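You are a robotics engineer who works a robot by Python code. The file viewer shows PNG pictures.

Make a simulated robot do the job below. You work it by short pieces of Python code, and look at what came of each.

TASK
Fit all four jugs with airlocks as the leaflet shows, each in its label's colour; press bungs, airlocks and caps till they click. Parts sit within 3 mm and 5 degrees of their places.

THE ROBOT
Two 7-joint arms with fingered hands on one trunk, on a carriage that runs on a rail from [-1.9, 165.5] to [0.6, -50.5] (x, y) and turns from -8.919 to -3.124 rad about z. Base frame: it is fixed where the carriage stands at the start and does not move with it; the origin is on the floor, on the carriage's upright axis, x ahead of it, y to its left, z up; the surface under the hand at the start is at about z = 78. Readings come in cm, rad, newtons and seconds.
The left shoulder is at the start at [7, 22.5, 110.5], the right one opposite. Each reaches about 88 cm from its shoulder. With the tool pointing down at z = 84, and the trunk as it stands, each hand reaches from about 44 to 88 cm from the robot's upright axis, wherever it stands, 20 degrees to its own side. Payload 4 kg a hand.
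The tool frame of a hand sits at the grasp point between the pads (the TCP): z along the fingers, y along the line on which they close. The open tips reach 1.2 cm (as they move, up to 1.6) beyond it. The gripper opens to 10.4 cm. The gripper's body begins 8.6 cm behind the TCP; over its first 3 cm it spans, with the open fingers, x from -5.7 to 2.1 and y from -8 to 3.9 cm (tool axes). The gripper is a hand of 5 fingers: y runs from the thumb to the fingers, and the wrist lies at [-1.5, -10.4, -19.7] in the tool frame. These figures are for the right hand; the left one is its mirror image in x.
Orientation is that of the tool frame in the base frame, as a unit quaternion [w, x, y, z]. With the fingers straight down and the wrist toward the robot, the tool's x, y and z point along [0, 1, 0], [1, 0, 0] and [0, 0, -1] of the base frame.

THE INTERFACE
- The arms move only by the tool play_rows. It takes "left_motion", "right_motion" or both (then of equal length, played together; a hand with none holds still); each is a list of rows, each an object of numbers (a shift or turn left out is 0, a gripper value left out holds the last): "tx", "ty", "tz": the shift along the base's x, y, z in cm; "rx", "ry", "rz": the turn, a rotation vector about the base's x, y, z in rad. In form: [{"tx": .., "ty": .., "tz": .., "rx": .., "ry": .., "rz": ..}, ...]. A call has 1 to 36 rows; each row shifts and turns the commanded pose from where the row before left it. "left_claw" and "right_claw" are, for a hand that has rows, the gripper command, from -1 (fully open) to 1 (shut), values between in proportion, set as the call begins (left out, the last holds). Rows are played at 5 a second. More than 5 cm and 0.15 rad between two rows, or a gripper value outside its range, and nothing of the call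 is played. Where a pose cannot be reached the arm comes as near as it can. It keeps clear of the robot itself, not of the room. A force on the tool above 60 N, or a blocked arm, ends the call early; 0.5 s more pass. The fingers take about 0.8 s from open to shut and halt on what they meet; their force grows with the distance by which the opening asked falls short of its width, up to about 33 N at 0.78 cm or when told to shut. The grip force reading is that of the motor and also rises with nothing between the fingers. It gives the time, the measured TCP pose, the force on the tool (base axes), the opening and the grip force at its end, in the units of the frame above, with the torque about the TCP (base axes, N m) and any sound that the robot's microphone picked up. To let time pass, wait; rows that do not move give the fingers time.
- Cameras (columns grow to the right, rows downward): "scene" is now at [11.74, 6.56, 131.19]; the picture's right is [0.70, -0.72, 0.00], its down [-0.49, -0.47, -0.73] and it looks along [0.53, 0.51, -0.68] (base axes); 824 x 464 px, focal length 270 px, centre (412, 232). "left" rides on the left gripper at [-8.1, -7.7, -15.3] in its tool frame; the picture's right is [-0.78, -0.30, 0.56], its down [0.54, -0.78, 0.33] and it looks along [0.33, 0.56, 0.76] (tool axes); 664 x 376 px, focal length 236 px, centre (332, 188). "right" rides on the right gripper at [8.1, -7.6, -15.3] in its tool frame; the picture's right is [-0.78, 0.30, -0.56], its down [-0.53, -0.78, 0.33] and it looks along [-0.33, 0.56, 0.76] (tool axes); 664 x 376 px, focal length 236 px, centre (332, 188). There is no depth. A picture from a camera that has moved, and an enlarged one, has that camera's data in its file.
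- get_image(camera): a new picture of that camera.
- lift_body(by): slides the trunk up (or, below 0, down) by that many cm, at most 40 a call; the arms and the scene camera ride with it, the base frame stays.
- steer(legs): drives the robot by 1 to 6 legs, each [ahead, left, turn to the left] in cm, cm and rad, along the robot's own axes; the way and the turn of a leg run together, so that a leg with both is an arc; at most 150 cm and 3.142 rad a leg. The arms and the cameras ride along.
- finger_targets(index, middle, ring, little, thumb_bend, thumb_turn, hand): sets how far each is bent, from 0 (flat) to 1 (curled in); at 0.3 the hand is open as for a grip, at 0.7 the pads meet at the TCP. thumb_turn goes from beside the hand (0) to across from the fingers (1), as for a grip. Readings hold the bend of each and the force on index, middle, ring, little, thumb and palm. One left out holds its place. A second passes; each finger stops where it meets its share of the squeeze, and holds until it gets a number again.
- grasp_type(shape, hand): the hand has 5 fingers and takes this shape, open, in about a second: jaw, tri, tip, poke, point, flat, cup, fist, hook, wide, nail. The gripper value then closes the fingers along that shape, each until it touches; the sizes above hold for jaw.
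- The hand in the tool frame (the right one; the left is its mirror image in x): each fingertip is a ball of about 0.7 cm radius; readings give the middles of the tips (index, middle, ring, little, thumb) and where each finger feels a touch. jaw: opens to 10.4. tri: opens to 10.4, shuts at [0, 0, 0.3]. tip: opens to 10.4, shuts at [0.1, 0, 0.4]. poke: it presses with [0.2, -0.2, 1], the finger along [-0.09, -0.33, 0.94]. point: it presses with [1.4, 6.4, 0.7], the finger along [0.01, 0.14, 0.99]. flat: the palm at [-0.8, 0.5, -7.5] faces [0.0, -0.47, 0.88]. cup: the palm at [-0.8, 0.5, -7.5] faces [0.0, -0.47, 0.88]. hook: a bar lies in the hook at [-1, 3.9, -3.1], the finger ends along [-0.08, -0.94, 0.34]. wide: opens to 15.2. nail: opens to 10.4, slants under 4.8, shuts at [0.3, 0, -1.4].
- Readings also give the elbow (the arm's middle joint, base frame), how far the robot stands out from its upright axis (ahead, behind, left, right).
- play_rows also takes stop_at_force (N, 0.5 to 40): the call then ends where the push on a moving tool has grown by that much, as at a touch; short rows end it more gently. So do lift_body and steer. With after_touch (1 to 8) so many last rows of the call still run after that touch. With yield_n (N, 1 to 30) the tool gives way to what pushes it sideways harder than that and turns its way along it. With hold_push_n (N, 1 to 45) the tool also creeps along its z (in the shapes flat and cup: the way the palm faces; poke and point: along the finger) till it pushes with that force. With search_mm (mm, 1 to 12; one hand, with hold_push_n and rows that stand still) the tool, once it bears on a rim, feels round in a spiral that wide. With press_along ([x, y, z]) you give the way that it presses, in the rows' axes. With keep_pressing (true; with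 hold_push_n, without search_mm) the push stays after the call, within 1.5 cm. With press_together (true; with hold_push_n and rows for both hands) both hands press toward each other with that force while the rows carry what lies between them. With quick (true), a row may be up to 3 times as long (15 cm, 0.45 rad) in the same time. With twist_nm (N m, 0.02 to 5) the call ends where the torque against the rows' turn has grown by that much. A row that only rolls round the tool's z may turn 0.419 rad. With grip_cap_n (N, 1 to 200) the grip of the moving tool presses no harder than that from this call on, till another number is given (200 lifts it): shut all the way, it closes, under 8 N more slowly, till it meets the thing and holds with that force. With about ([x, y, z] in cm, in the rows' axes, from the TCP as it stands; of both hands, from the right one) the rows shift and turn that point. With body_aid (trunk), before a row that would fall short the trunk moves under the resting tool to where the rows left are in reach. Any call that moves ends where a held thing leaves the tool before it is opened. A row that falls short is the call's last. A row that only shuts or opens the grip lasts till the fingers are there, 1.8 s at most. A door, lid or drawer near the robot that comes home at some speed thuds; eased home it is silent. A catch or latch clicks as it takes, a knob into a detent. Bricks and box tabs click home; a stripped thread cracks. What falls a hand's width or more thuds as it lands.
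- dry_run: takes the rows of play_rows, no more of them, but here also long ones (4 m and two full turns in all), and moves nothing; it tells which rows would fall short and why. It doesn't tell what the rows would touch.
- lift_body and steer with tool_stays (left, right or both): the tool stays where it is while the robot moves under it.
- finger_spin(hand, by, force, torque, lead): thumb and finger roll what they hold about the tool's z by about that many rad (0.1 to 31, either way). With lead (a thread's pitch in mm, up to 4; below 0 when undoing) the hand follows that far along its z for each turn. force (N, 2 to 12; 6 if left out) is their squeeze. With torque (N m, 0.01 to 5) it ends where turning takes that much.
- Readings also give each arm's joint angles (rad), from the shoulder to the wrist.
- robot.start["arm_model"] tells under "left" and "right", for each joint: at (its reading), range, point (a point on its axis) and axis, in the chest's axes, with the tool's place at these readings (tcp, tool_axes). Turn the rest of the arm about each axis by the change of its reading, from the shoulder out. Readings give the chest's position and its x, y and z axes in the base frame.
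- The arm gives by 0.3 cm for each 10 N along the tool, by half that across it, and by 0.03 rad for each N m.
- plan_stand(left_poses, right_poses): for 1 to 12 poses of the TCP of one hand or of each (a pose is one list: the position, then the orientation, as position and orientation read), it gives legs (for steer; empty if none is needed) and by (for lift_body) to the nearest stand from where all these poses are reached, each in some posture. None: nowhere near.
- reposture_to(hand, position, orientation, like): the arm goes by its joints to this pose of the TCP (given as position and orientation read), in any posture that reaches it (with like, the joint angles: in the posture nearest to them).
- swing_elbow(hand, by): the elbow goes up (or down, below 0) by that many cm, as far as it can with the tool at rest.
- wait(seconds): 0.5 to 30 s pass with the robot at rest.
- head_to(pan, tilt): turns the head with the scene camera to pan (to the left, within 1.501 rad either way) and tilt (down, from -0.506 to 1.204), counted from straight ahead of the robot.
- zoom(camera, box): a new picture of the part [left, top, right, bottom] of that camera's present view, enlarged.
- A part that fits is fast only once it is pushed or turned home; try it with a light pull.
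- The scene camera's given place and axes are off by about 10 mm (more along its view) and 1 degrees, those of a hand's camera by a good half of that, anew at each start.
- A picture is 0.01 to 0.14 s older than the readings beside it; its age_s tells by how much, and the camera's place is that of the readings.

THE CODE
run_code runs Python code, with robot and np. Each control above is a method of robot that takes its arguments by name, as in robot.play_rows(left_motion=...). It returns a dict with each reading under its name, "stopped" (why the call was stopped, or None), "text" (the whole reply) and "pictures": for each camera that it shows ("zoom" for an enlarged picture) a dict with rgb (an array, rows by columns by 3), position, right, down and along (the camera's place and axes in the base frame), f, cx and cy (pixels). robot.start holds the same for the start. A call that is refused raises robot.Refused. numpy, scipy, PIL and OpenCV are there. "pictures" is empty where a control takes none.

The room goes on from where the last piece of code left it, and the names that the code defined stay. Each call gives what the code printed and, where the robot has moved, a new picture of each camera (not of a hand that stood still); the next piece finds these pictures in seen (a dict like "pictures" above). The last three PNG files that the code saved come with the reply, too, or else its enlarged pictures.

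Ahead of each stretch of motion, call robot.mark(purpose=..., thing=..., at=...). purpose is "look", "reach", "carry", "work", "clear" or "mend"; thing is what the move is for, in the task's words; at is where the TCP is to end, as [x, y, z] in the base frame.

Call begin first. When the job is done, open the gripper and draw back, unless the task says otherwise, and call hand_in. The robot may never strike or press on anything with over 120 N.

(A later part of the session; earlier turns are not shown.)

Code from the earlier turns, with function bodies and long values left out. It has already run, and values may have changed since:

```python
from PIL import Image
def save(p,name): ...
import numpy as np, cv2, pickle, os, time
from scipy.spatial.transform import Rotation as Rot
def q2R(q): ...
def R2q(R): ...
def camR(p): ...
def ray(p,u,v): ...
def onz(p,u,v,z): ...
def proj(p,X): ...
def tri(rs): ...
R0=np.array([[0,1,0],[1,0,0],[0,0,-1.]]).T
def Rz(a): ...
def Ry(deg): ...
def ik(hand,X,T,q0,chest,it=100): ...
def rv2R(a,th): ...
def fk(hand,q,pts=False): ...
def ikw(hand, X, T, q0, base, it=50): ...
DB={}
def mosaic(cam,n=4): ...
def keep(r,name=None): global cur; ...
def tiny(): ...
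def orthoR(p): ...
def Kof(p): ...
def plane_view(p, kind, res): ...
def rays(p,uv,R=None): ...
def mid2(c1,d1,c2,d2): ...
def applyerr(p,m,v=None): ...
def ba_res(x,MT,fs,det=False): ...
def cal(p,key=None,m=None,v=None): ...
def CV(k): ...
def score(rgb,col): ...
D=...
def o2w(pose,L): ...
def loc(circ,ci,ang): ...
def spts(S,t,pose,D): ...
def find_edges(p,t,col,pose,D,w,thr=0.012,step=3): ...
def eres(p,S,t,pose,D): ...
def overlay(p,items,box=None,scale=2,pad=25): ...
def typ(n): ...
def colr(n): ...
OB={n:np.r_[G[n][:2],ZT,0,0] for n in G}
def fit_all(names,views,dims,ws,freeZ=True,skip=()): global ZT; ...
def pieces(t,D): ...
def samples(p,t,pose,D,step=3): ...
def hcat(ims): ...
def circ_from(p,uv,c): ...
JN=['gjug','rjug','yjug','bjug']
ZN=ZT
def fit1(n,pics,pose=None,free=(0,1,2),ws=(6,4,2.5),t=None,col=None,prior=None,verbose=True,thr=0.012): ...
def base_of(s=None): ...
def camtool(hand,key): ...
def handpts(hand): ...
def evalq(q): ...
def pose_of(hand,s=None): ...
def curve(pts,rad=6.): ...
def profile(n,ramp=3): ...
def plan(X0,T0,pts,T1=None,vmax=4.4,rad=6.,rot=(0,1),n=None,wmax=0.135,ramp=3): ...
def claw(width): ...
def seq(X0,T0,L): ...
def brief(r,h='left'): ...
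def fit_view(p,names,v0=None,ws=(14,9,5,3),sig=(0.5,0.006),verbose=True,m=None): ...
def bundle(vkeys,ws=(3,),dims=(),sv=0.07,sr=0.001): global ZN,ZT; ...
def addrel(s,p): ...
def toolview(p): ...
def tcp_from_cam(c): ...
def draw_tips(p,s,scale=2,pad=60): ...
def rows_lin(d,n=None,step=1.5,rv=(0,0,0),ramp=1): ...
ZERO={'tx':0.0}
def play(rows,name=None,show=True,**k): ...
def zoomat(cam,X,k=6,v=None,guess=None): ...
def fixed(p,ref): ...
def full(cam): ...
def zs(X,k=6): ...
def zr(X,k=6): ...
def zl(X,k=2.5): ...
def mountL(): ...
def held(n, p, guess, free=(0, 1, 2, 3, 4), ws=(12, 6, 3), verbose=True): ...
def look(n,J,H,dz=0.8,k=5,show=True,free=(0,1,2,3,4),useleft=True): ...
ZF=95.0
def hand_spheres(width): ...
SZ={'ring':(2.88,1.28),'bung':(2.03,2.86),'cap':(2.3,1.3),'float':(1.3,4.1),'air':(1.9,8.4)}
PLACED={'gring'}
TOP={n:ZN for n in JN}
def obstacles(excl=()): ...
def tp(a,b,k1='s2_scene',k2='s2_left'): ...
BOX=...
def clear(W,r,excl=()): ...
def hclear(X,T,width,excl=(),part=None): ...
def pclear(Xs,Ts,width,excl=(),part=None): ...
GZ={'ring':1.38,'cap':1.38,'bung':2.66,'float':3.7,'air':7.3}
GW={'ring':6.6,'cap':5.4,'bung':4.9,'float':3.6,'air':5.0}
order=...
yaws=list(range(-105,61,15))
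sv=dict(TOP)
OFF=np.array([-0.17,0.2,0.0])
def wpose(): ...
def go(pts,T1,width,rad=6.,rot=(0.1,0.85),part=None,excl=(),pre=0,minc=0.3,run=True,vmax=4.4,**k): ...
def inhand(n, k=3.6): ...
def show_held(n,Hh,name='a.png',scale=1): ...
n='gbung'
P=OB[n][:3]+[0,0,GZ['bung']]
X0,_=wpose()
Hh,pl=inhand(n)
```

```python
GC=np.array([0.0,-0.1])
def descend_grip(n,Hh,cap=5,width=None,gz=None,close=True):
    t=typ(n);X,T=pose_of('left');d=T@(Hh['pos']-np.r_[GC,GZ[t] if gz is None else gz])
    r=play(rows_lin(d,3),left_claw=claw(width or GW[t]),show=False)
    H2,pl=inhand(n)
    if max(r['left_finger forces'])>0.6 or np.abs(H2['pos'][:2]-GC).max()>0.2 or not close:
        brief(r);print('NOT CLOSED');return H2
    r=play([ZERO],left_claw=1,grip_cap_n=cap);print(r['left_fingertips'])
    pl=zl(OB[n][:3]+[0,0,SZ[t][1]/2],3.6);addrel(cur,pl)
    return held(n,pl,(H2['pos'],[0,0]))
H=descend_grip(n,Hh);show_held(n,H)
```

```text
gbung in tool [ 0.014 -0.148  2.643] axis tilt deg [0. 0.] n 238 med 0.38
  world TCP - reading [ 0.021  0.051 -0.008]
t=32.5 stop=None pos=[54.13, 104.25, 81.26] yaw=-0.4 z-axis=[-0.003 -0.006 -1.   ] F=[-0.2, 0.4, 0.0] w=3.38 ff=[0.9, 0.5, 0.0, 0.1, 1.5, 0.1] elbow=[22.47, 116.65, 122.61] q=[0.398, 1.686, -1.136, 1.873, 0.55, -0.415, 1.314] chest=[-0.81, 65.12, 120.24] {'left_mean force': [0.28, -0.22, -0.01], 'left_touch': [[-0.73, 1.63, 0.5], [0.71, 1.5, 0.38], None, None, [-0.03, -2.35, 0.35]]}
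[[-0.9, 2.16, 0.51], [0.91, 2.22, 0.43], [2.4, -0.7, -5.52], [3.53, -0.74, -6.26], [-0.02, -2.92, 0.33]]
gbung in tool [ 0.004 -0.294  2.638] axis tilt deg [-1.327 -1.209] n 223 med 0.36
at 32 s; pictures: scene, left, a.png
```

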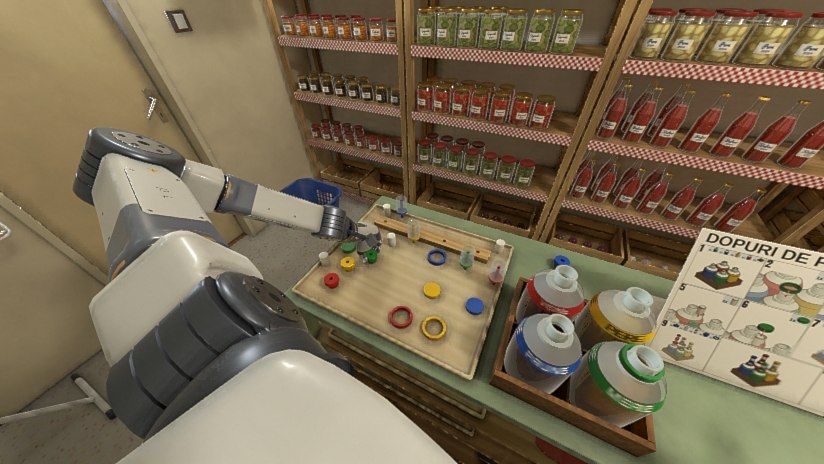

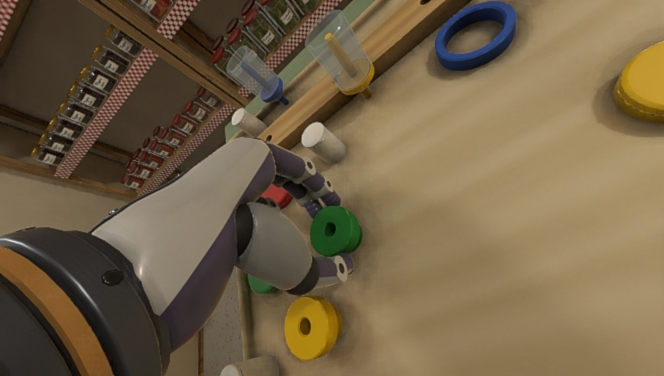

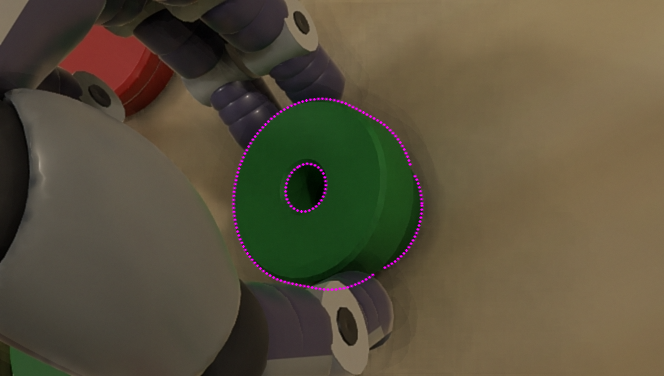

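```python
OFF=np.array([-0.1,0.1,0.0])
def carry(n,H,Jn,zb,via,T1=None,rad=None,**k):
    J=OB[Jn];T1=Ry(-45) if T1 is None else T1;X0,_=wpose();tgt=np.r_[J[:2],zb]-T1@H['pos']
    PLACED.add(n)
    return go(via(X0,tgt)+[tgt],T1,cur['left_width']+0.5,rad=rad or [4,10,2.5],part=(typ(n),H['pos']),**k)
def view2(pr,ps,items,name='a.png'):
    Image.fromarray(hcat([overlay(pr,items,box=[60,0,604,376],scale=1.2)[::-1,::-1],overlay(ps,items,box=[150,0,680,464],scale=1)])).save(name)
robot.mark(purpose="carry",thing="green bung",at=[43.8,42.8,99.0])
r=carry(n,H,'gjug',ZN+0.8,lambda X0,t:[[*X0[:2],89],[48,70,103],[t[0],t[1]+1,103.3]])
J=OB['gjug']
o,pr,ps,pl=look(n,J,H);print('offset',o[:3]-J[:3])
H=held(n,pl,(H['pos'],[0,0]));X,T=pose_of('left');print('world-reading',o[:3]-T@H['pos']-X,'axis',np.degrees((T@H['ax'])[:2]))
rg=fit1('gring',[pr,ps],pose=np.r_[J[:2],ZF,0,0],free=(0,1,2),ws=(6,3));print(rg[:3]-J[:3])
view2(pr,ps,[('bung',o),('ring',rg)])
```

```text
rows 20 clearance (0.8, 'gjugtop/31', 19) every row is in reach
t=37.1 stop=None pos=[43.8, 42.34, 101.46] yaw=-44.8 z-axis=[ 0.003 -0.001 -1.   ] F=[-0.1, -0.1, -0.5] w=3.3 ff=[2.8, 1.8, 0.0, 0.0, 4.5, 0.0] elbow=[43.93, 79.53, 108.13] q=[1.173, 0.183, -1.14, 1.897, 0.716, -1.655, 0.929] chest=[-0.71, 65.09, 120.21] {'left_touch': [[-0.81, 1.7, 0.32], [0.71, 1.59, 0.37], None, None, [0.0, -2.28, 0.34]]}
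gbung [43.539 42.704 98.798] tilt [1.48  1.719] n [150, 148] med 0.48
offset [-0.122 -0.209  0.946]
gbung in tool [ 0.035 -0.205  2.706] axis tilt deg [-0.227 -0.83 ] n 192 med 0.31
world-reading [-0.147  0.197  0.044] axis [-0.898  0.486]
gring [43.71  42.91  95.028] tilt [0. 0.] n [168, 302] med 0.31
[ 0.049 -0.003 -2.823]
at 37 s; pictures: scene, left, a.png
```

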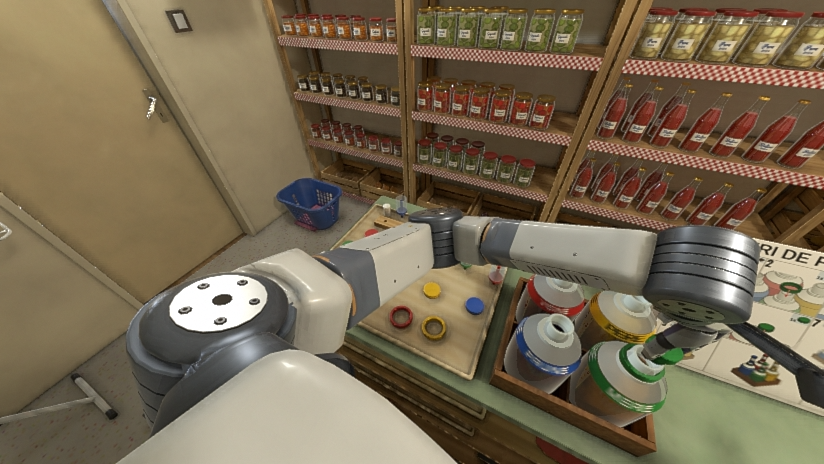

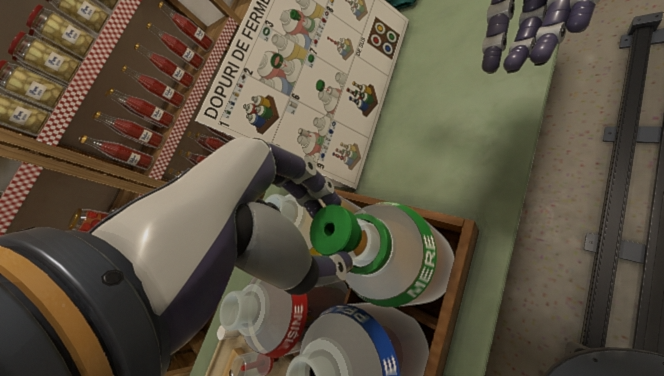

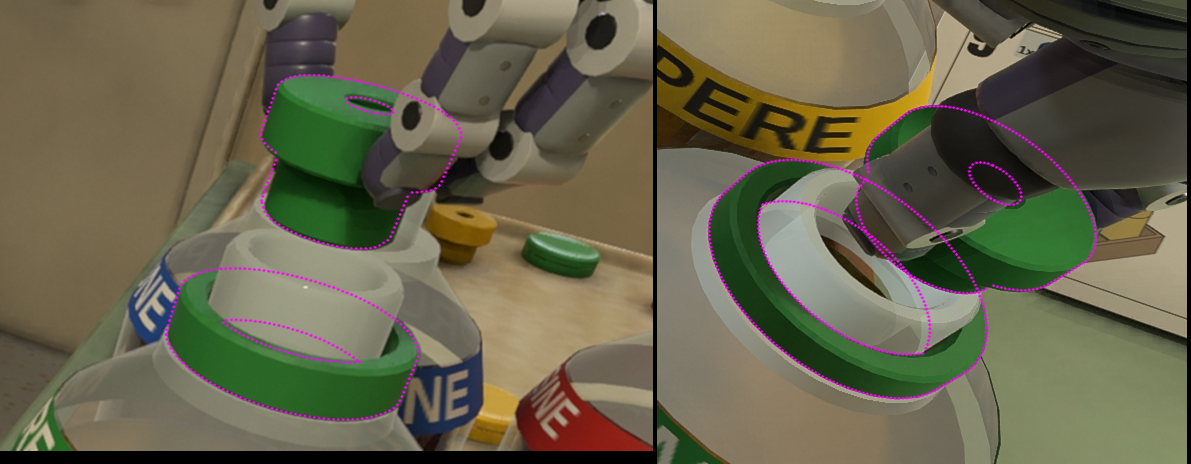

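```python
robot.mark(purpose="work",thing="green bung",at=[43.9,42.6,98.9])
rows=rows_lin([0.13,0.21,-0.55],1)+rows_lin([0,0,-2.15],5,ramp=0)
r=play(rows,stop_at_force=4)
o,pr,ps,pl=look(n,J,H);print('offset',o[:3]-J[:3],'gap',o[2]+D['bungH']-D['bungh']-ZN)
H=held(n,pl,(H['pos'],[0,0]))
view2(pr,ps,[('bung',o)])
```

```text
t=38.7 stop=stopped in row 5 (left hand): the force on the tool changed by as much as was asked; the commanded pose now lies on the row's line, as far along as the tool got pos=[43.91, 42.65, 99.82] yaw=-44.8 z-axis=[ 0.003 -0.003 -1.   ] F=[-0.3, -0.6, -0.1] w=3.31 ff=[3.3, 2.2, 0.1, 0.0, 4.9, 0.0] elbow=[43.8, 79.82, 107.04] q=[1.143, 0.199, -1.155, 1.904, 0.688, -1.63, 0.929] chest=[-0.71, 65.09, 120.2] {'left_touch': [[-0.8, 1.71, 0.44], [0.67, 1.54, 0.42], None, None, [0.0, -2.21, 0.33]], 'stopped in row 5 (left hand)': "the force on the tool changed by as much as was asked; the commanded pose now lies on the row's line, as far along as the tool got"}
gbung [43.754 42.904 97.284] tilt [-0.357 -2.579] n [105, 128] med 0.8
offset [ 0.093 -0.008 -0.567] gap 1.1025112222761493
gbung in tool [0.236 0.057 2.842] axis tilt deg [-2.962 -4.861] n 187 med 0.58
at 39 s; pictures: scene, left, a.png
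```

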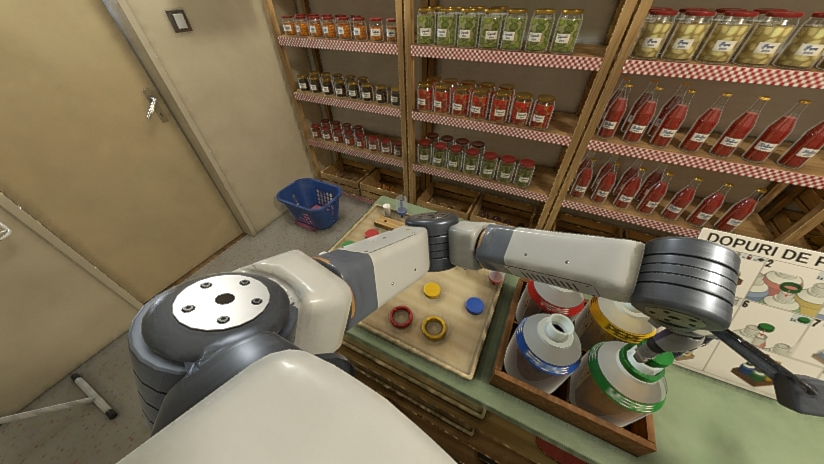

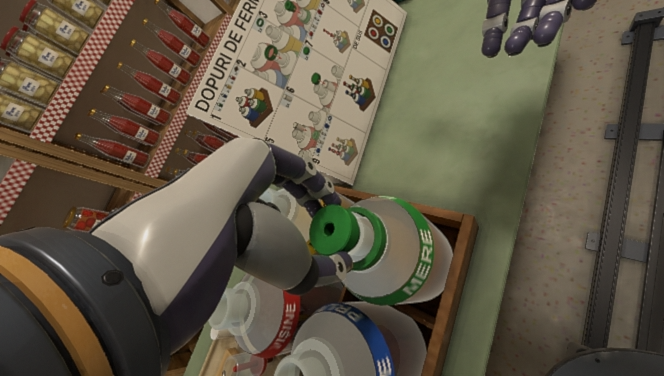

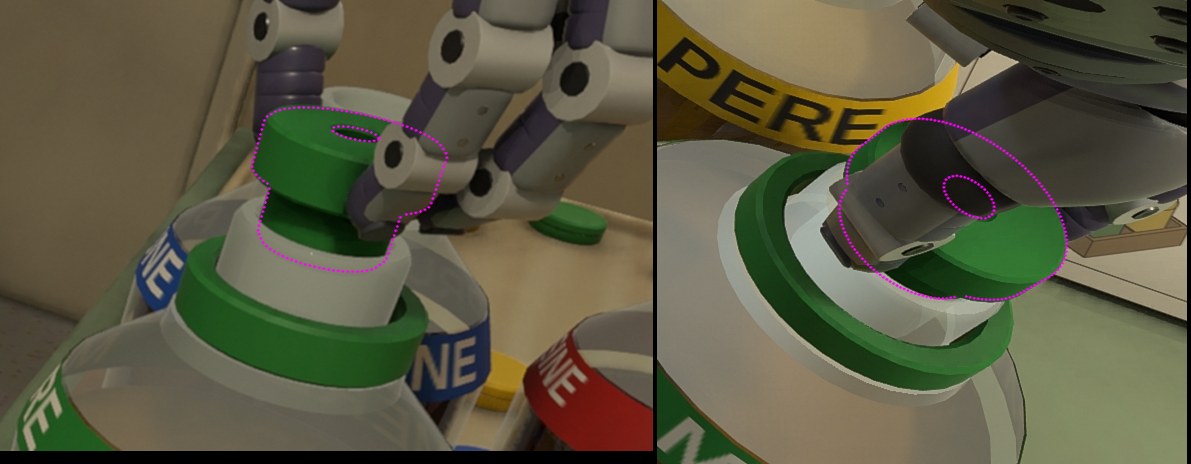

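```python
_p1=pieces
def pieces(t,D):
    if t=='bhead':
        P=_p1('bung',D);return [P[0],P[2]]
    return _p1(t,D)
def fith(n,t,pics,pose,free=(0,1,2,3,4),ws=(10,5,3)): return fit1(n,pics,pose=pose,free=free,ws=ws,t=t)
o=fith(n,'bhead',[pr,ps],np.r_[J[:2],97.15,0,0]);print('gap',o[2]+D['bungH']-D['bungh']-ZN,o[:2]-J[:2])
r=play([ZERO]+rows_lin([0,0,-1.15],5,ramp=0)+[ZERO,ZERO],left_claw=1,grip_cap_n=14,stop_at_force=22)
print(r['left_fingertips'],r['left_finger_force'])
pr=zr(J[:3],5);ps=zs(J[:3])
o=fith(n,'bhead',[pr,ps],np.r_[J[:2],r['left_position'][2]-2.65,0,0]);print('gap',o[2]+D['bungH']-D['bungh']-ZN,o[:2]-J[:2])
view2(pr,ps,[('bhead',o)])
```

```text
gbung [43.635 42.924 97.275] tilt [-0.65  -0.882] n [90, 109] med 0.55
gap 1.0930811979809505 [-0.026  0.012]
t=40.4 stop=None pos=[43.98, 42.87, 99.36] yaw=-44.8 z-axis=[ 0.001 -0.002 -1.   ] F=[0.6, -0.4, 9.4] w=3.2 ff=[8.4, 7.1, 0.1, 0.1, 14.4, 0.0] elbow=[43.77, 80.19, 106.62] q=[1.131, 0.202, -1.161, 1.901, 0.679, -1.618, 0.925] chest=[-0.86, 65.14, 120.25] {'left_mean force': [-0.58, -0.33, 9.5], 'left_touch': [[-0.69, 1.71, 0.35], [0.71, 1.61, 0.32], None, None, [-0.04, -2.21, 0.33]]}
[[-0.9, 2.05, 0.42], [0.77, 2.15, 0.3], [2.52, -0.55, -6.42], [3.7, -0.52, -7.11], [0.07, -2.7, 0.33]] 14.1
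gbung [43.7   42.9   96.797] tilt [-1.065 -0.948] n [87, 118] med 0.41
gap 0.6154141427101507 [ 0.039 -0.013]
at 40 s; pictures: scene, left, a.png
```

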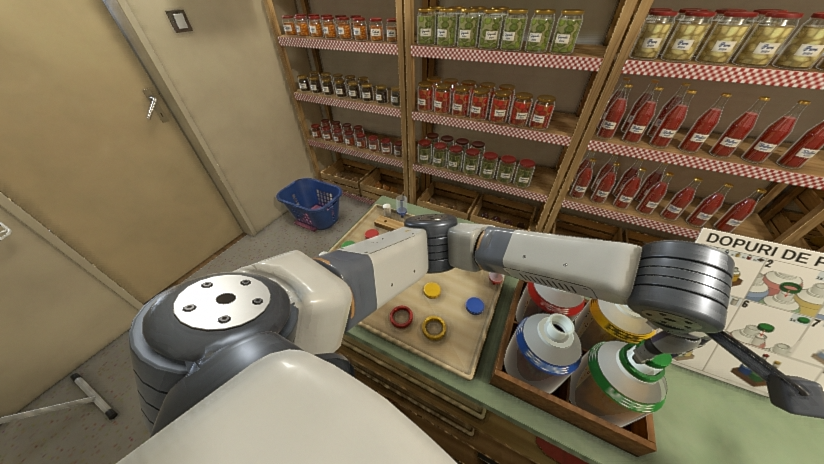

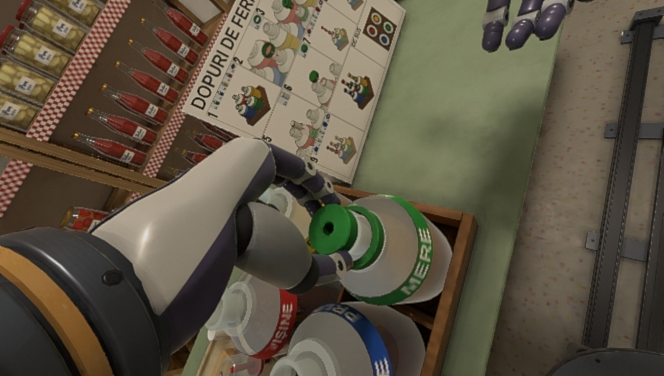

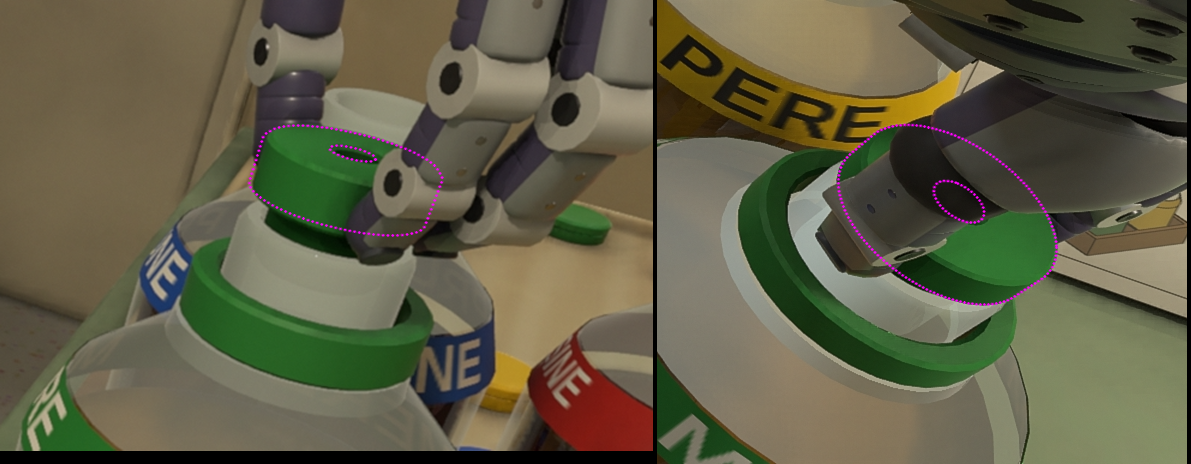

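```python
r=play([ZERO]+rows_lin([0,0,-1.0],4,ramp=0)+[ZERO,ZERO],left_claw=1,grip_cap_n=18,stop_at_force=20)
print(r['left_fingertips'],r['left_finger_force']);print([l for l in r['text'].split('\n') if 'sound' in l or 'click' in l or 'heard' in l])
pr=zr(J[:3],5);ps=zs(J[:3])
o=fith(n,'bhead',[pr,ps],np.r_[J[:2],r['left_position'][2]-2.6,0,0]);print('gap',o[2]+D['bungH']-D['bungh']-ZN,o[:2]-J[:2])
view2(pr,ps,[('bhead',o)])
```

```text
t=42.0 stop=None pos=[43.86, 42.7, 98.67] yaw=-45.0 z-axis=[ 0.004 -0.005 -1.   ] F=[-0.1, 0.0, 15.5] w=3.17 ff=[10.1, 8.6, 0.0, 0.0, 18.9, 0.0] elbow=[43.38, 80.5, 106.35] q=[1.119, 0.208, -1.169, 1.899, 0.665, -1.604, 0.923] chest=[-0.92, 65.24, 120.36] {'left_mean force': [-0.46, -1.04, 15.82], 'left_touch': [[-0.8, 1.65, 0.37], [0.77, 1.6, 0.31], None, None, [-0.12, -2.26, 0.27]], 'heard': 'snap'}
[[-0.97, 1.98, 0.42], [0.86, 1.98, 0.32], [2.52, -0.55, -6.42], [3.7, -0.52, -7.11], [0.07, -2.7, 0.33]] 17.6
['heard: snap']
gbung [43.724 42.965 96.169] tilt [1.803 0.366] n [112, 128] med 0.5
gap -0.012959231290793127 [0.063 0.052]
at 42 s; pictures: scene, left, a.png
```

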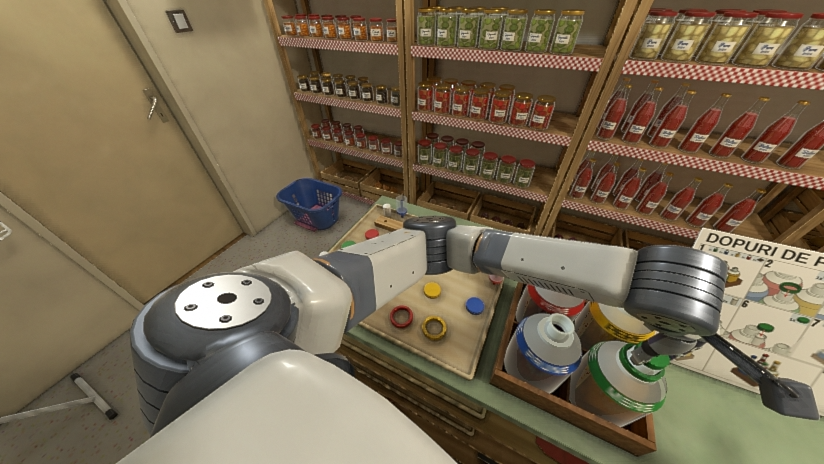

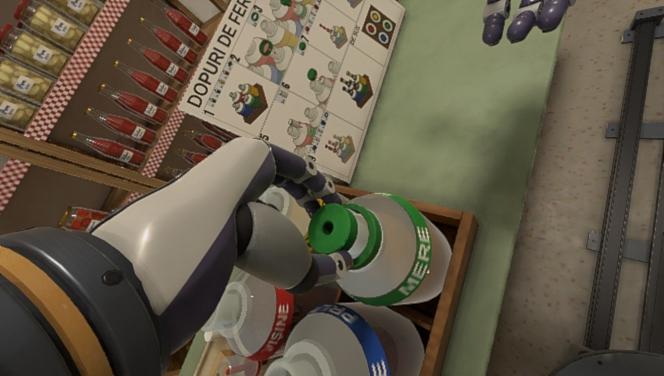

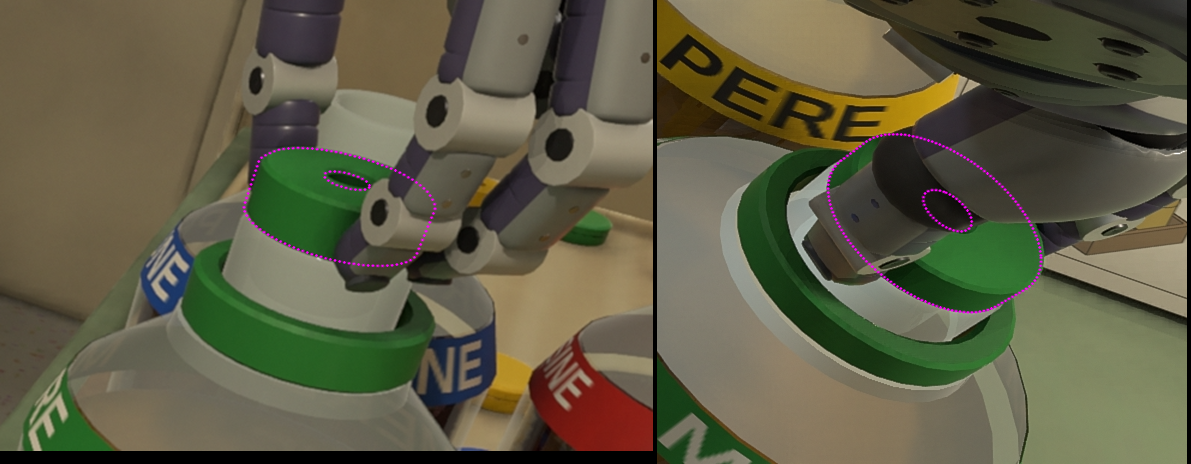

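```python
r=play(rows_lin([0,0,1.05],4,ramp=0)+[ZERO,ZERO],stop_at_force=21)
pr=zr(J[:3],5);ps=zs(J[:3])
o=fith(n,'bhead',[pr,ps],np.r_[J[:2],96.2,0,0]);print('gap',o[2]+D['bungH']-D['bungh']-ZN,o[:2]-J[:2])
tiny()
```

```text
t=43.4 stop=None pos=[43.86, 42.69, 98.75] yaw=-45.0 z-axis=[ 0.001  0.003 -1.   ] F=[-0.4, -3.0, 1.5] w=3.06 ff=[10.1, 7.5, 0.1, 0.1, 16.5, 0.0] elbow=[43.65, 80.19, 106.46] q=[1.124, 0.206, -1.164, 1.901, 0.674, -1.616, 0.922] chest=[-0.73, 65.13, 120.07] {'left_mean force': [-0.34, -2.29, 0.75], 'left_touch': [[-0.85, 1.74, 0.42], [0.75, 1.65, 0.31], None, None, [-0.09, -2.21, 0.33]]}
gbung [43.638 43.041 96.203] tilt [1.835 0.678] n [111, 124] med 0.45
gap 0.021574629972946013 [-0.023  0.128]
at 43 s; pictures: scene, t.png
```

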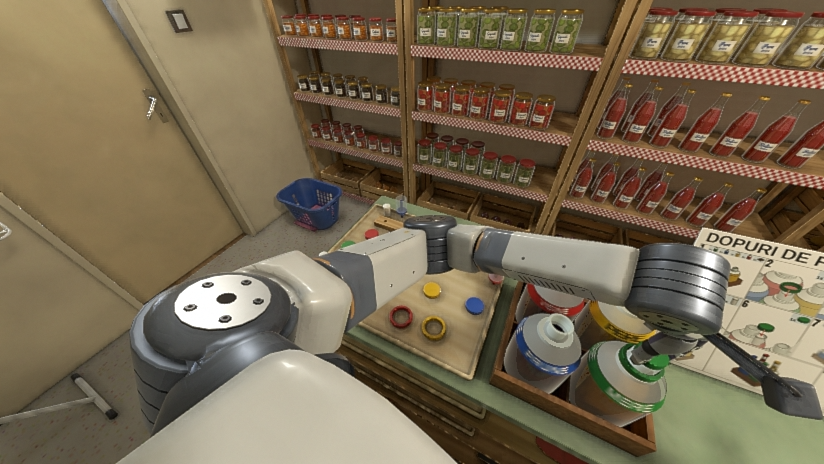

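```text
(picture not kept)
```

```python
r=play(rows_lin([0,-0.1,0.27],1)+[ZERO,ZERO])
pr=zr(J[:3],5);ps=zs(J[:3])
o=fith(n,'bhead',[pr,ps],np.r_[J[:2],96.2,0,0]);print('gap',o[2]+D['bungH']-D['bungh']-ZN,o[:2]-J[:2])
tiny()
```

```text
t=44.1 stop=None pos=[43.88, 42.65, 98.8] yaw=-45.0 z-axis=[ 0.     0.004 -1.   ] F=[-2.7, 0.0, -3.7] w=3.0 ff=[9.8, 6.9, 0.0, 0.1, 17.2, 0.0] elbow=[43.25, 80.19, 106.4] q=[1.126, 0.202, -1.164, 1.897, 0.675, -1.618, 0.92] chest=[-0.7, 65.14, 120.07] {'left_mean force': [-2.33, -0.57, -4.28], 'left_touch': [[-0.76, 1.73, 0.33], [0.75, 1.59, 0.4], None, None, [-0.12, -2.3, 0.38]]}
gbung [43.644 43.011 96.229] tilt [1.852 0.598] n [113, 119] med 0.48
gap 0.046738549276142294 [-0.017  0.098]
at 44 s; pictures: scene, t.png
```

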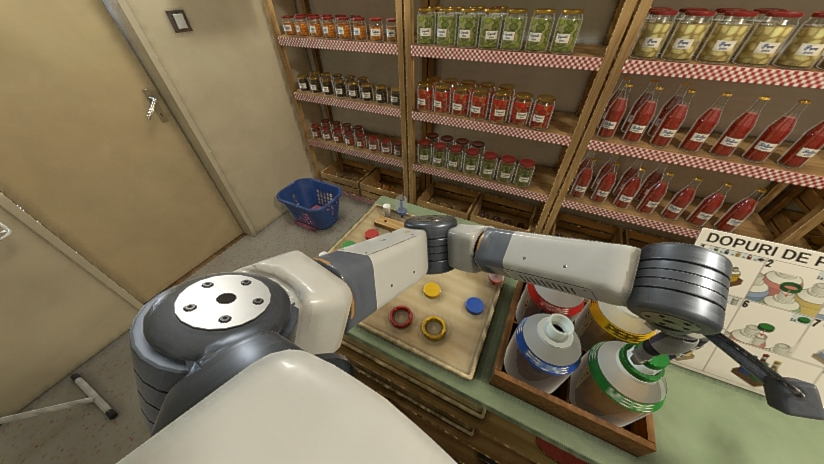

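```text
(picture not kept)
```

```python
GZ['air']=6.0;GW['air']=5.2;TOP['gjug']=99.05
robot.mark(purpose="clear",thing="green bung",at=[43.9,42.7,103])
r=play([ZERO],left_claw=claw(5.2),show=False)
n='gair';P=OB[n][:3]+[0,0,GZ['air']];X0,_=wpose();T1=Ry(-45);Pg=P-T1@np.array([0,-0.28,0])
robot.mark(purpose="reach",thing="green airlock",at=[*map(float,Pg)])
r=go([[*X0[:2],103],[53,62,102],[Pg[0],Pg[1],95],Pg+[0,0,4.4]],T1,5.2,rad=[3,8,4],excl=['gjug'])
Hh,pl=inhand(n,2.8);show_held(n,Hh)
ps=zs(OB['gjug'][:3]);pr=zr(OB['gjug'][:3],5)
ob=fith('gbung','bhead',[pr,ps],np.r_[J[:2],96.2,0,0]);jj=fit1('gjug',[pr,ps],free=(0,1),ws=(4,3));rg=fit1('gring',[pr,ps],pose=np.r_[J[:2],ZF,0,0],free=(0,1,2),ws=(6,3))
view2(pr,ps,[('bhead',ob)],'b.png')
```

```text
rows 14 clearance (1.13, 'gair/12', 13) every row is in reach
t=49.8 stop=None pos=[63.84, 77.33, 89.16] yaw=-44.8 z-axis=[ 0.002  0.001 -1.   ] F=[-0.5, 0.0, 0.7] w=5.22 ff=[0.0, 0.0, 0.0, 0.0, 0.1, 0.1] elbow=[34.2, 107.98, 108.54] q=[0.78, 1.054, -0.86, 1.716, 1.185, -0.967, 0.047] chest=[-0.7, 65.18, 120.08] 
gair in tool [ 0.096 -0.214 10.763] axis tilt deg [0. 0.] n 239 med 0.26
  world TCP - reading [-0.222  0.05   0.162]
gbung [43.741 42.859 96.217] tilt [-0.566 -1.761] n [143, 248] med 0.46
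gjug [43.699 42.889 97.852] tilt [0. 0.] n [132, 404] med 0.83
gring [43.711 42.896 95.026] tilt [0. 0.] n [169, 287] med 0.34
at 50 s; pictures: scene, left, a.png, b.png
```

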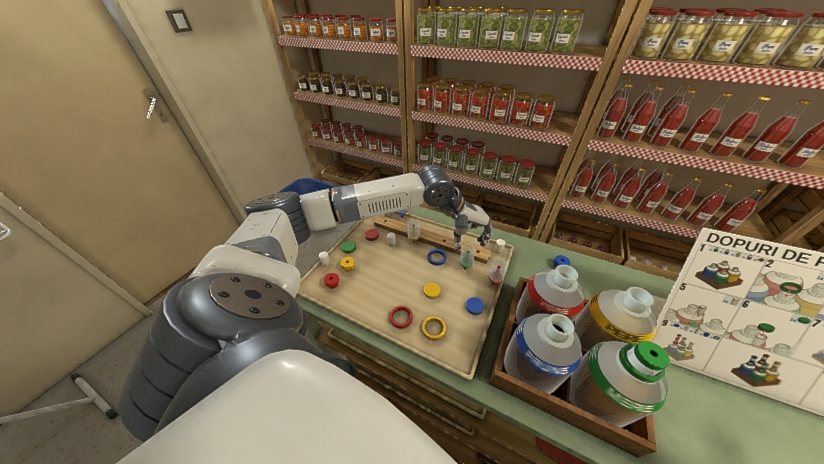

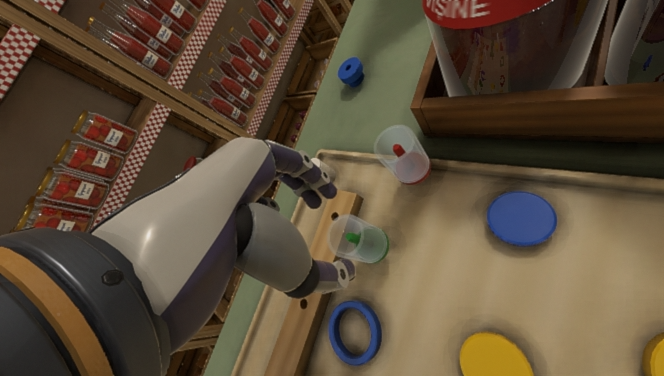

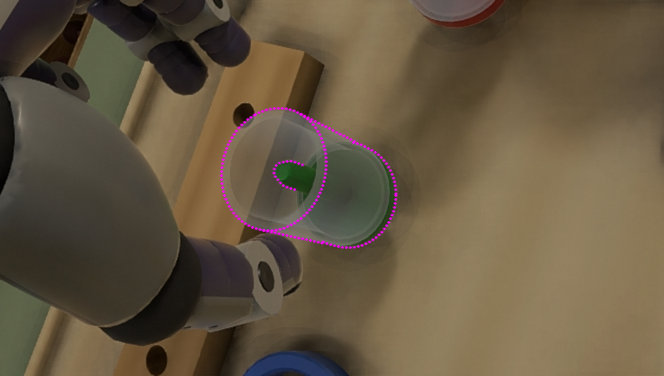

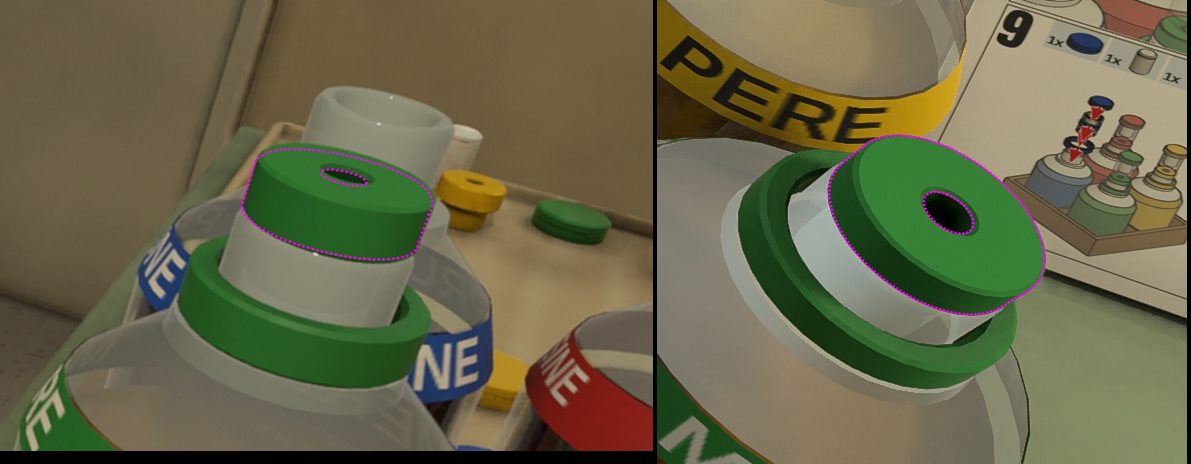

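```python
def inhand(n,k=3.6):
    X,T=wpose();t=typ(n);pl=zl(OB[n][:3]+[0,0,SZ[t][1]/2],k if t!='air' else 2.6);addrel(cur,pl)
    g=T.T@(OB[n][:3]-X);ax=R0@T.T@np.array([0,0,1.])
    Hh=held(n,pl,(g,[-ax[1],ax[0]]),free=(0,1,2),ws=(14,7,3),verbose=False)
    c=mountL()[0];rayd=Hh['pos']-[0,0,SZ[t][1]*0.6]-c;raw=Hh['pos'].copy()
    Hh['pos']=raw+rayd/rayd[2]*(g[2]-raw[2])*0.55
    print(n,'in tool',Hh['pos'],'raw',raw,' world-reading',OB[n][:3]-T@Hh['pos']-pose_of('left')[0])
    return Hh,pl
GCs={'ring':-0.12,'bung':-0.27,'air':-0.28,'cap':-0.22,'float':-0.35}
def descend_grip(n,Hh,cap=5,width=None,gz=None,close=True,tol=0.15):
    t=typ(n);X,T=pose_of('left');G_=np.array([0,GCs[t],GZ[t] if gz is None else gz])
    d=T@(Hh['pos']-G_)
    r=play(rows_lin(d,3 if abs(d[2])<3 else 4),left_claw=claw(width or GW[t]),show=False)
    H2,pl=inhand(n)
    if max(r['left_finger forces'])>0.6 or np.abs(H2['pos'][:2]-G_[:2]).max()>tol or abs(H2['pos'][2]-G_[2])>(0.11 if t in('ring','cap') else 0.25) or not close:
        brief(r);print('NOT CLOSED');return H2
    return grip(n,H2,cap)
def grip(n,H2,cap=5):
    t=typ(n);r=play([ZERO],left_claw=1,grip_cap_n=cap);print(r['left_fingertips'])
    pl=zl(OB[n][:3]+[0,0,SZ[t][1]/2],3.6 if t!='air' else 2.6);addrel(cur,pl)
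    return held(n,pl,(H2['pos'],[0,0]))
Hh,pl=inhand(n)
H=descend_grip(n,Hh,cap=4);show_held(n,H)
```

```text
gair in tool [ 0.049 -0.252 10.681] raw [ 0.088 -0.215 10.779]  world-reading [-0.161  0.056  0.08 ]
gair in tool [-0.177 -0.375  6.024] raw [-0.156 -0.355  6.066]  world-reading [-0.126  0.023  0.034]
t=51.0 stop=None pos=[64.06, 77.44, 84.55] yaw=-44.8 z-axis=[ 0.002  0.001 -1.   ] F=[-0.1, 0.1, 0.8] w=5.22 ff=[0.0, 0.0, 0.0, 0.0, 0.1, 0.1] elbow=[34.09, 107.39, 106.92] q=[0.716, 1.016, -0.881, 1.648, 1.147, -0.876, 0.012] chest=[-0.71, 65.17, 120.08] 
NOT CLOSED
at 51 s; pictures: scene, left, a.png
```

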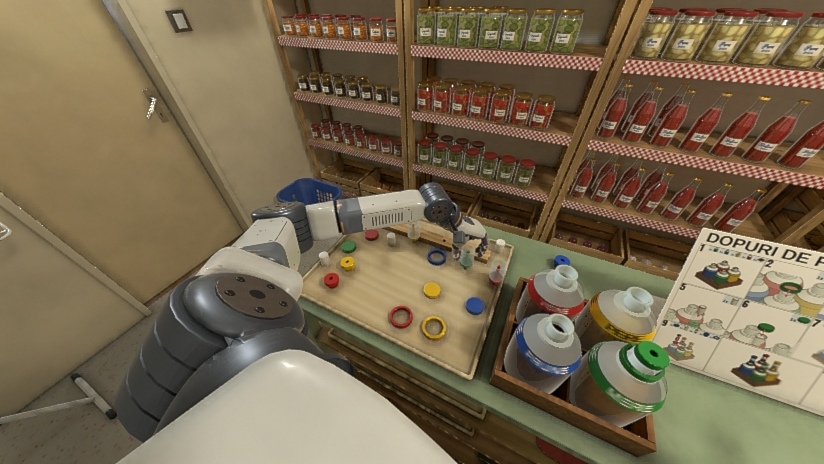

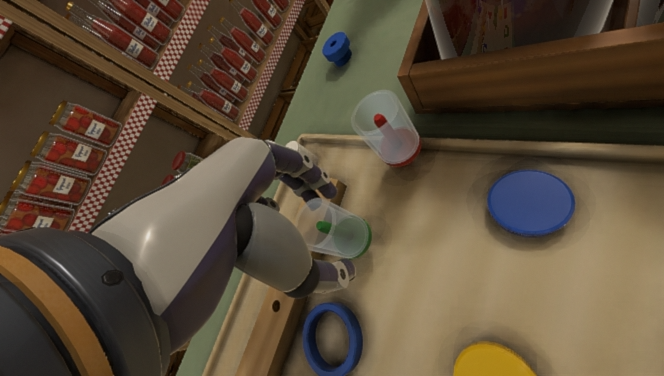

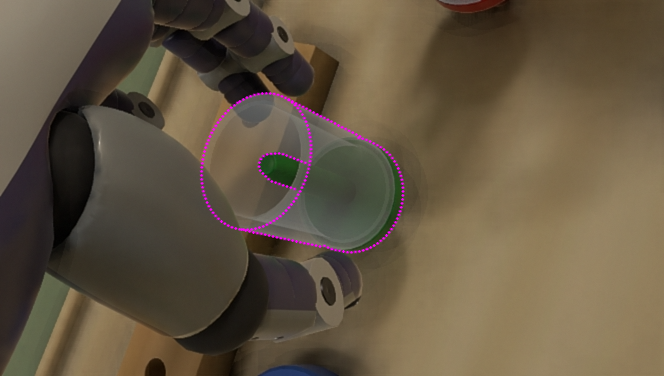

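```python
def nudge(n,Hh):
    t=typ(n);X,T=pose_of('left');G_=np.array([0,GCs[t],GZ[t]]);d=T@(Hh['pos']-G_)
    if t not in('ring','cap'): d[2]=0
    r=play(rows_lin(d,1),show=False);return inhand(n)[0]
H2=nudge(n,H)
if np.abs(H2['pos'][:2]-[0,-0.28]).max()<0.15:
    H=grip(n,H2,4)
    ps=zs(OB[n][:3]+[0,0,3]);o=fit1(n,[ps],free=(0,1,3,4),ws=(6,3))
    Image.fromarray(hcat([overlay(H['view'],[('air',H['o'])],box=[100,0,564,376],scale=1.2),overlay(ps,[('air',o)],box=[250,0,600,464],scale=1)])).save('a.png')
```

```text
gair in tool [ 0.038 -0.349  5.979] raw [ 0.087 -0.303  6.074]  world-reading [-0.046 -0.011  0.078]
t=52.9 stop=None pos=[63.82, 77.36, 84.44] yaw=-44.8 z-axis=[ 0.002  0.001 -1.   ] F=[-0.5, 0.3, -0.2] w=3.08 ff=[2.5, 0.8, 0.1, 0.0, 3.4, 0.0] elbow=[34.01, 106.94, 106.72] q=[0.712, 1.018, -0.883, 1.656, 1.14, -0.876, 0.021] chest=[-0.71, 65.17, 120.08] {'left_mean force': [-0.11, 0.13, -0.12], 'left_touch': [[-0.69, 1.46, 0.37], [0.65, 1.61, 0.38], None, None, [0.16, -1.98, 0.31]]}
[[-0.88, 1.99, 0.42], [0.9, 2.25, 0.43], [2.46, -0.66, -5.55], [3.64, -0.77, -6.31], [-0.04, -2.59, 0.35]]
gair in tool [ 0.188 -0.449  6.037] axis tilt deg [-0.824  2.515] n 224 med 0.19
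gair [63.569 77.786 78.559] tilt [2.187 1.259] n [183] med 0.23
at 53 s; pictures: scene, left, a.png
```

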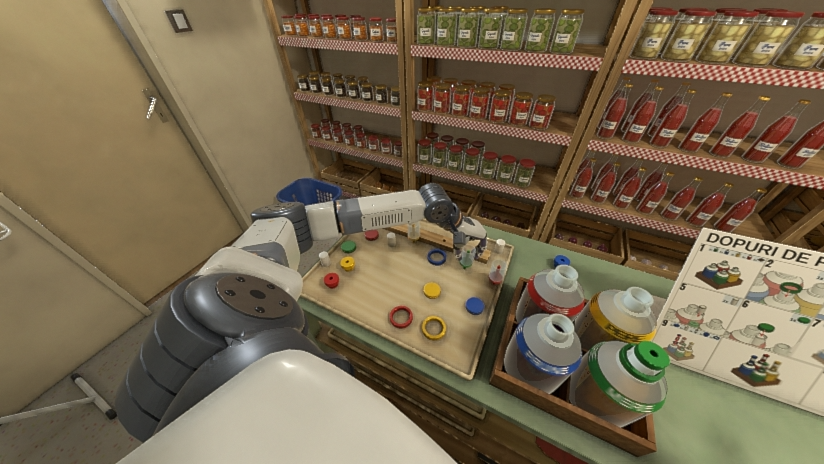

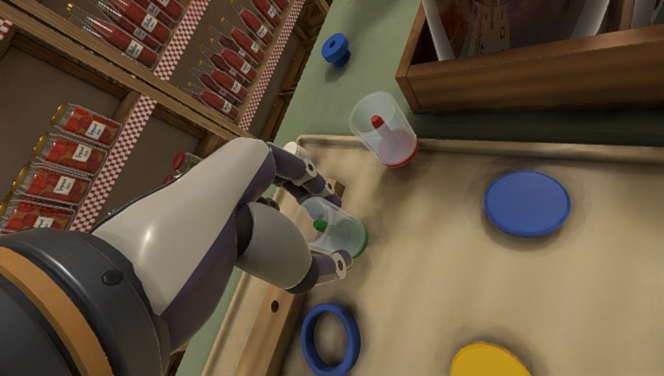

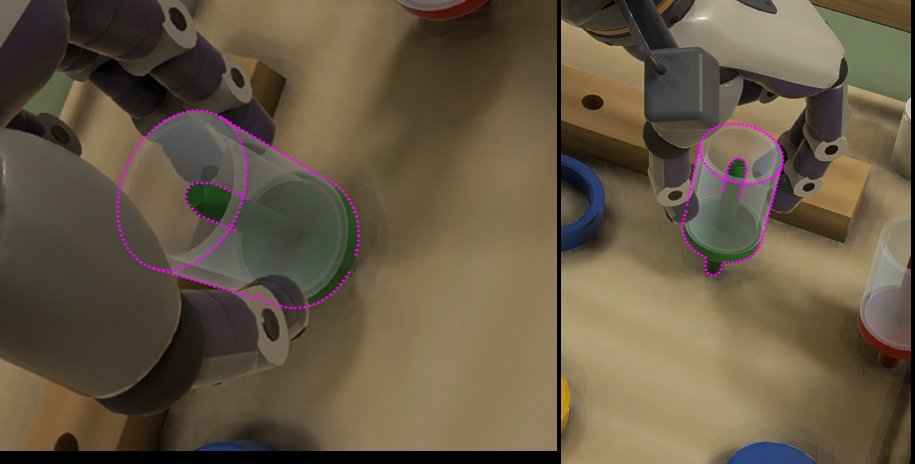

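```python
def upright(T,ax):
    a=T@ax;rv=np.cross(a,[0,0,1.]);return Rot.from_rotvec(rv).as_matrix()@T
_p2=pieces
def pieces(t,D):
    if t=='bhead': return [_p1('bung',D)[0]]
    return _p2(t,D)
ob=fith('gbung','bhead',[zr(OB['gjug'][:3],5),zs(OB['gjug'][:3])],np.r_[J[:2],96.2,0,0],free=(0,1,2))
OB['gjug'][:2]=(ob[:2]+jj[:2])/2;J=OB['gjug'];ZB=ob[2]+D['bungH'];print(J,ZB)
OFF=np.array([-0.12,0.1,0.05])
robot.mark(purpose="carry",thing="green airlock",at=[43.8,42.8,103.5])
r=carry(n,H,'gjug',ZB+0.9,lambda X0,t:[[*X0[:2],101],[54,62,107.5],[t[0]+0.5,t[1]+1,108]],T1=upright(Ry(-45),H['ax']),rad=[6,10,2.5])
def lookair(n,J,H,zb):
    XL,TL=wpose();P=XL+TL@H['pos'];ax=TL@H['ax'];g=np.r_[P,-ax[1],ax[0]]
    pr=zr(P+[0,0,3.2],4);ps=zs(P+[0,0,2.5],5);pl=zl(P+[0,0,4],3);addrel(cur,pl)
    o=fit1(n,[pr,ps],pose=g,free=(0,1,2,3,4),ws=(12,6,3))
    H2=held(n,pl,(H['pos'],H['o'][3:]));X,T=pose_of('left');ax=T@H2['ax']
    print('offset',o[:3]-[*J[:2],zb],'world-reading',o[:3]-T@H2['pos']-X,'tilt by left cam',np.degrees([-ax[1],ax[0]]))
    return o,H2,pr,ps,pl
o,H,pr,ps,pl=lookair(n,J,H,ZB)
view2(pr,ps,[('air',o),('bhead',ob)])
```

```text
gbung [43.707 42.861 96.214] tilt [0. 0.] n [130, 201] med 0.55
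[43.703 42.875 97.852  0.     0.   ] 99.0751743993472
rows 16 clearance (0.92, 'gjugtop/37', 15) every row is in reach
t=56.5 stop=None pos=[43.87, 42.61, 106.12] yaw=-45.2 z-axis=[ 0.021 -0.041 -0.999] F=[1.0, -0.6, 0.2] w=2.9 ff=[3.0, 1.2, 0.0, 0.1, 4.0, 0.0] elbow=[45.3, 79.62, 111.7] q=[1.29, 0.204, -1.127, 1.923, 0.813, -1.656, 0.976] chest=[-0.78, 65.01, 120.32] {'left_touch': [[-0.65, 1.48, 0.48], [0.63, 1.65, 0.39], None, None, [-0.01, -2.06, 0.29]]}
gair [ 43.701  42.82  100.124] tilt [ 0.177 -1.24 ] n [238, 267] med 0.53
gair in tool [ 0.273 -0.267  6.113] axis tilt deg [-1.702  1.121] n 243 med 0.22
offset [-0.001 -0.055  1.048] world-reading [-0.304  0.079  0.125] tilt by left cam [-0.354 -1.634]
at 56 s; pictures: scene, left, a.png
```

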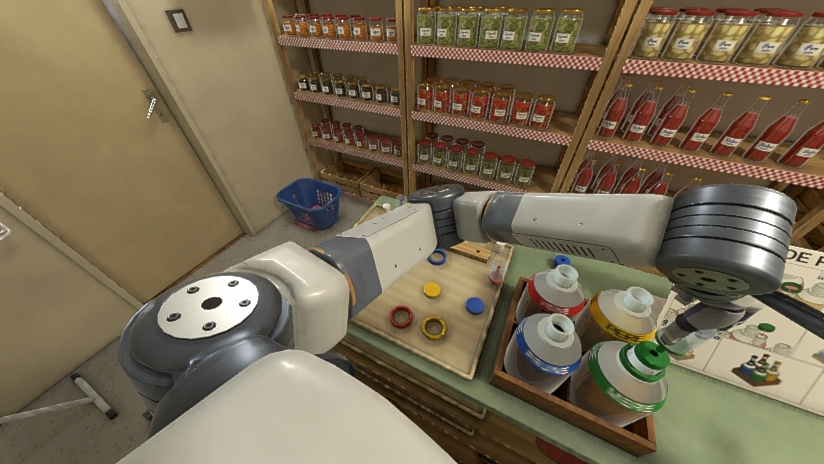

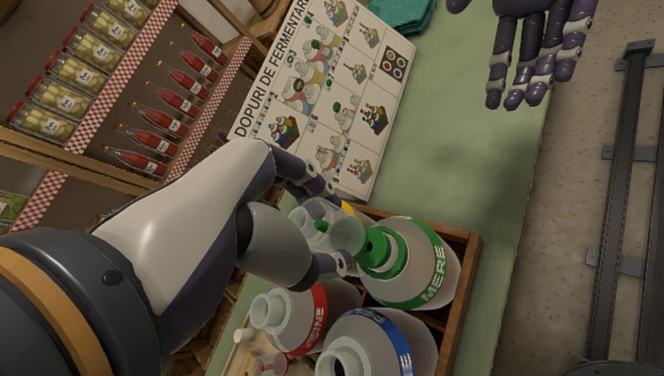

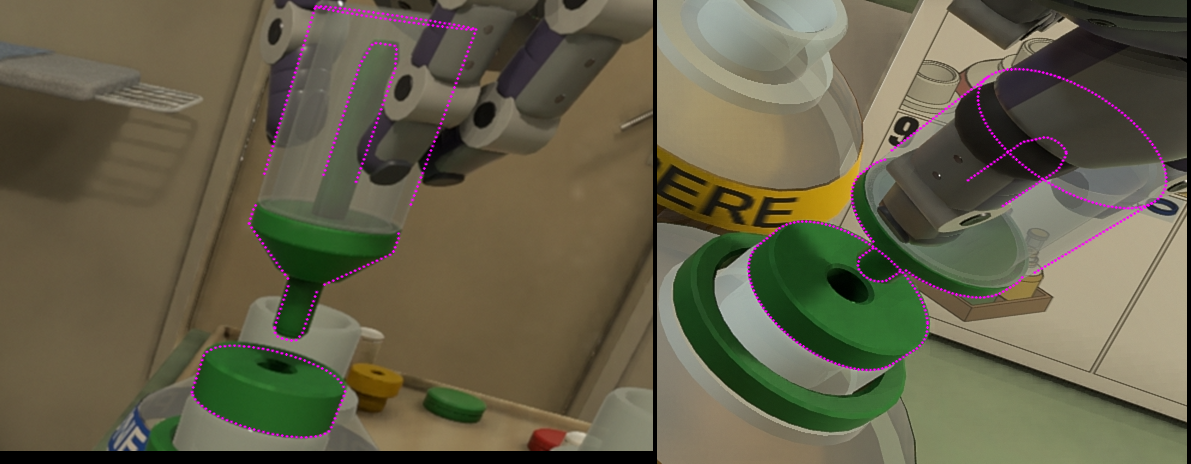

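```python
def align_rows(o,H,target,dz,tilt=None,n=1):
    X,T=pose_of('left');arm=T@H['pos']
    tl=o[3:5] if tilt is None else tilt;rv=np.array([-tl[0],-tl[1],0])
    d=np.r_[target[0]-o[0],target[1]-o[1],dz]-(Rot.from_rotvec(rv).apply(arm)-arm)
    return rows_lin(d,n,rv=rv)
robot.mark(purpose="work",thing="green airlock",at=[43.9,42.6,103.5])
r=play(align_rows(o,H,J,-0.55,tilt=np.radians([0,-1.4]))+rows_lin([0,0,-1.5],4,ramp=0),stop_at_force=3)
o,H,pr,ps,pl=lookair(n,J,H,ZB)
view2(pr,ps,[('air',o),('bhead',ob)])
```

```text
t=57.9 stop=None pos=[44.02, 42.56, 103.99] yaw=-45.0 z-axis=[-0.002 -0.046 -0.999] F=[-0.6, 0.7, 0.7] w=2.87 ff=[2.9, 1.0, 0.1, 0.0, 4.3, 0.1] elbow=[45.17, 80.35, 110.47] q=[1.248, 0.22, -1.141, 1.918, 0.794, -1.618, 0.969] chest=[-0.8, 65.02, 120.32] {'left_touch': [[-0.7, 1.46, 0.49], [0.56, 1.64, 0.44], None, None, [0.11, -2.02, 0.39]]}
gair [43.764 42.72  98.083] tilt [-1.875  0.185] n [245, 230] med 0.84
gair in tool [ 0.266 -0.353  6.079] axis tilt deg [-1.598  1.862] n 257 med 0.24
offset [ 0.062 -0.155 -0.993] world-reading [-0.18   0.004  0.185] tilt by left cam [-0.214  0.323]
at 58 s; pictures: scene, left, a.png
```

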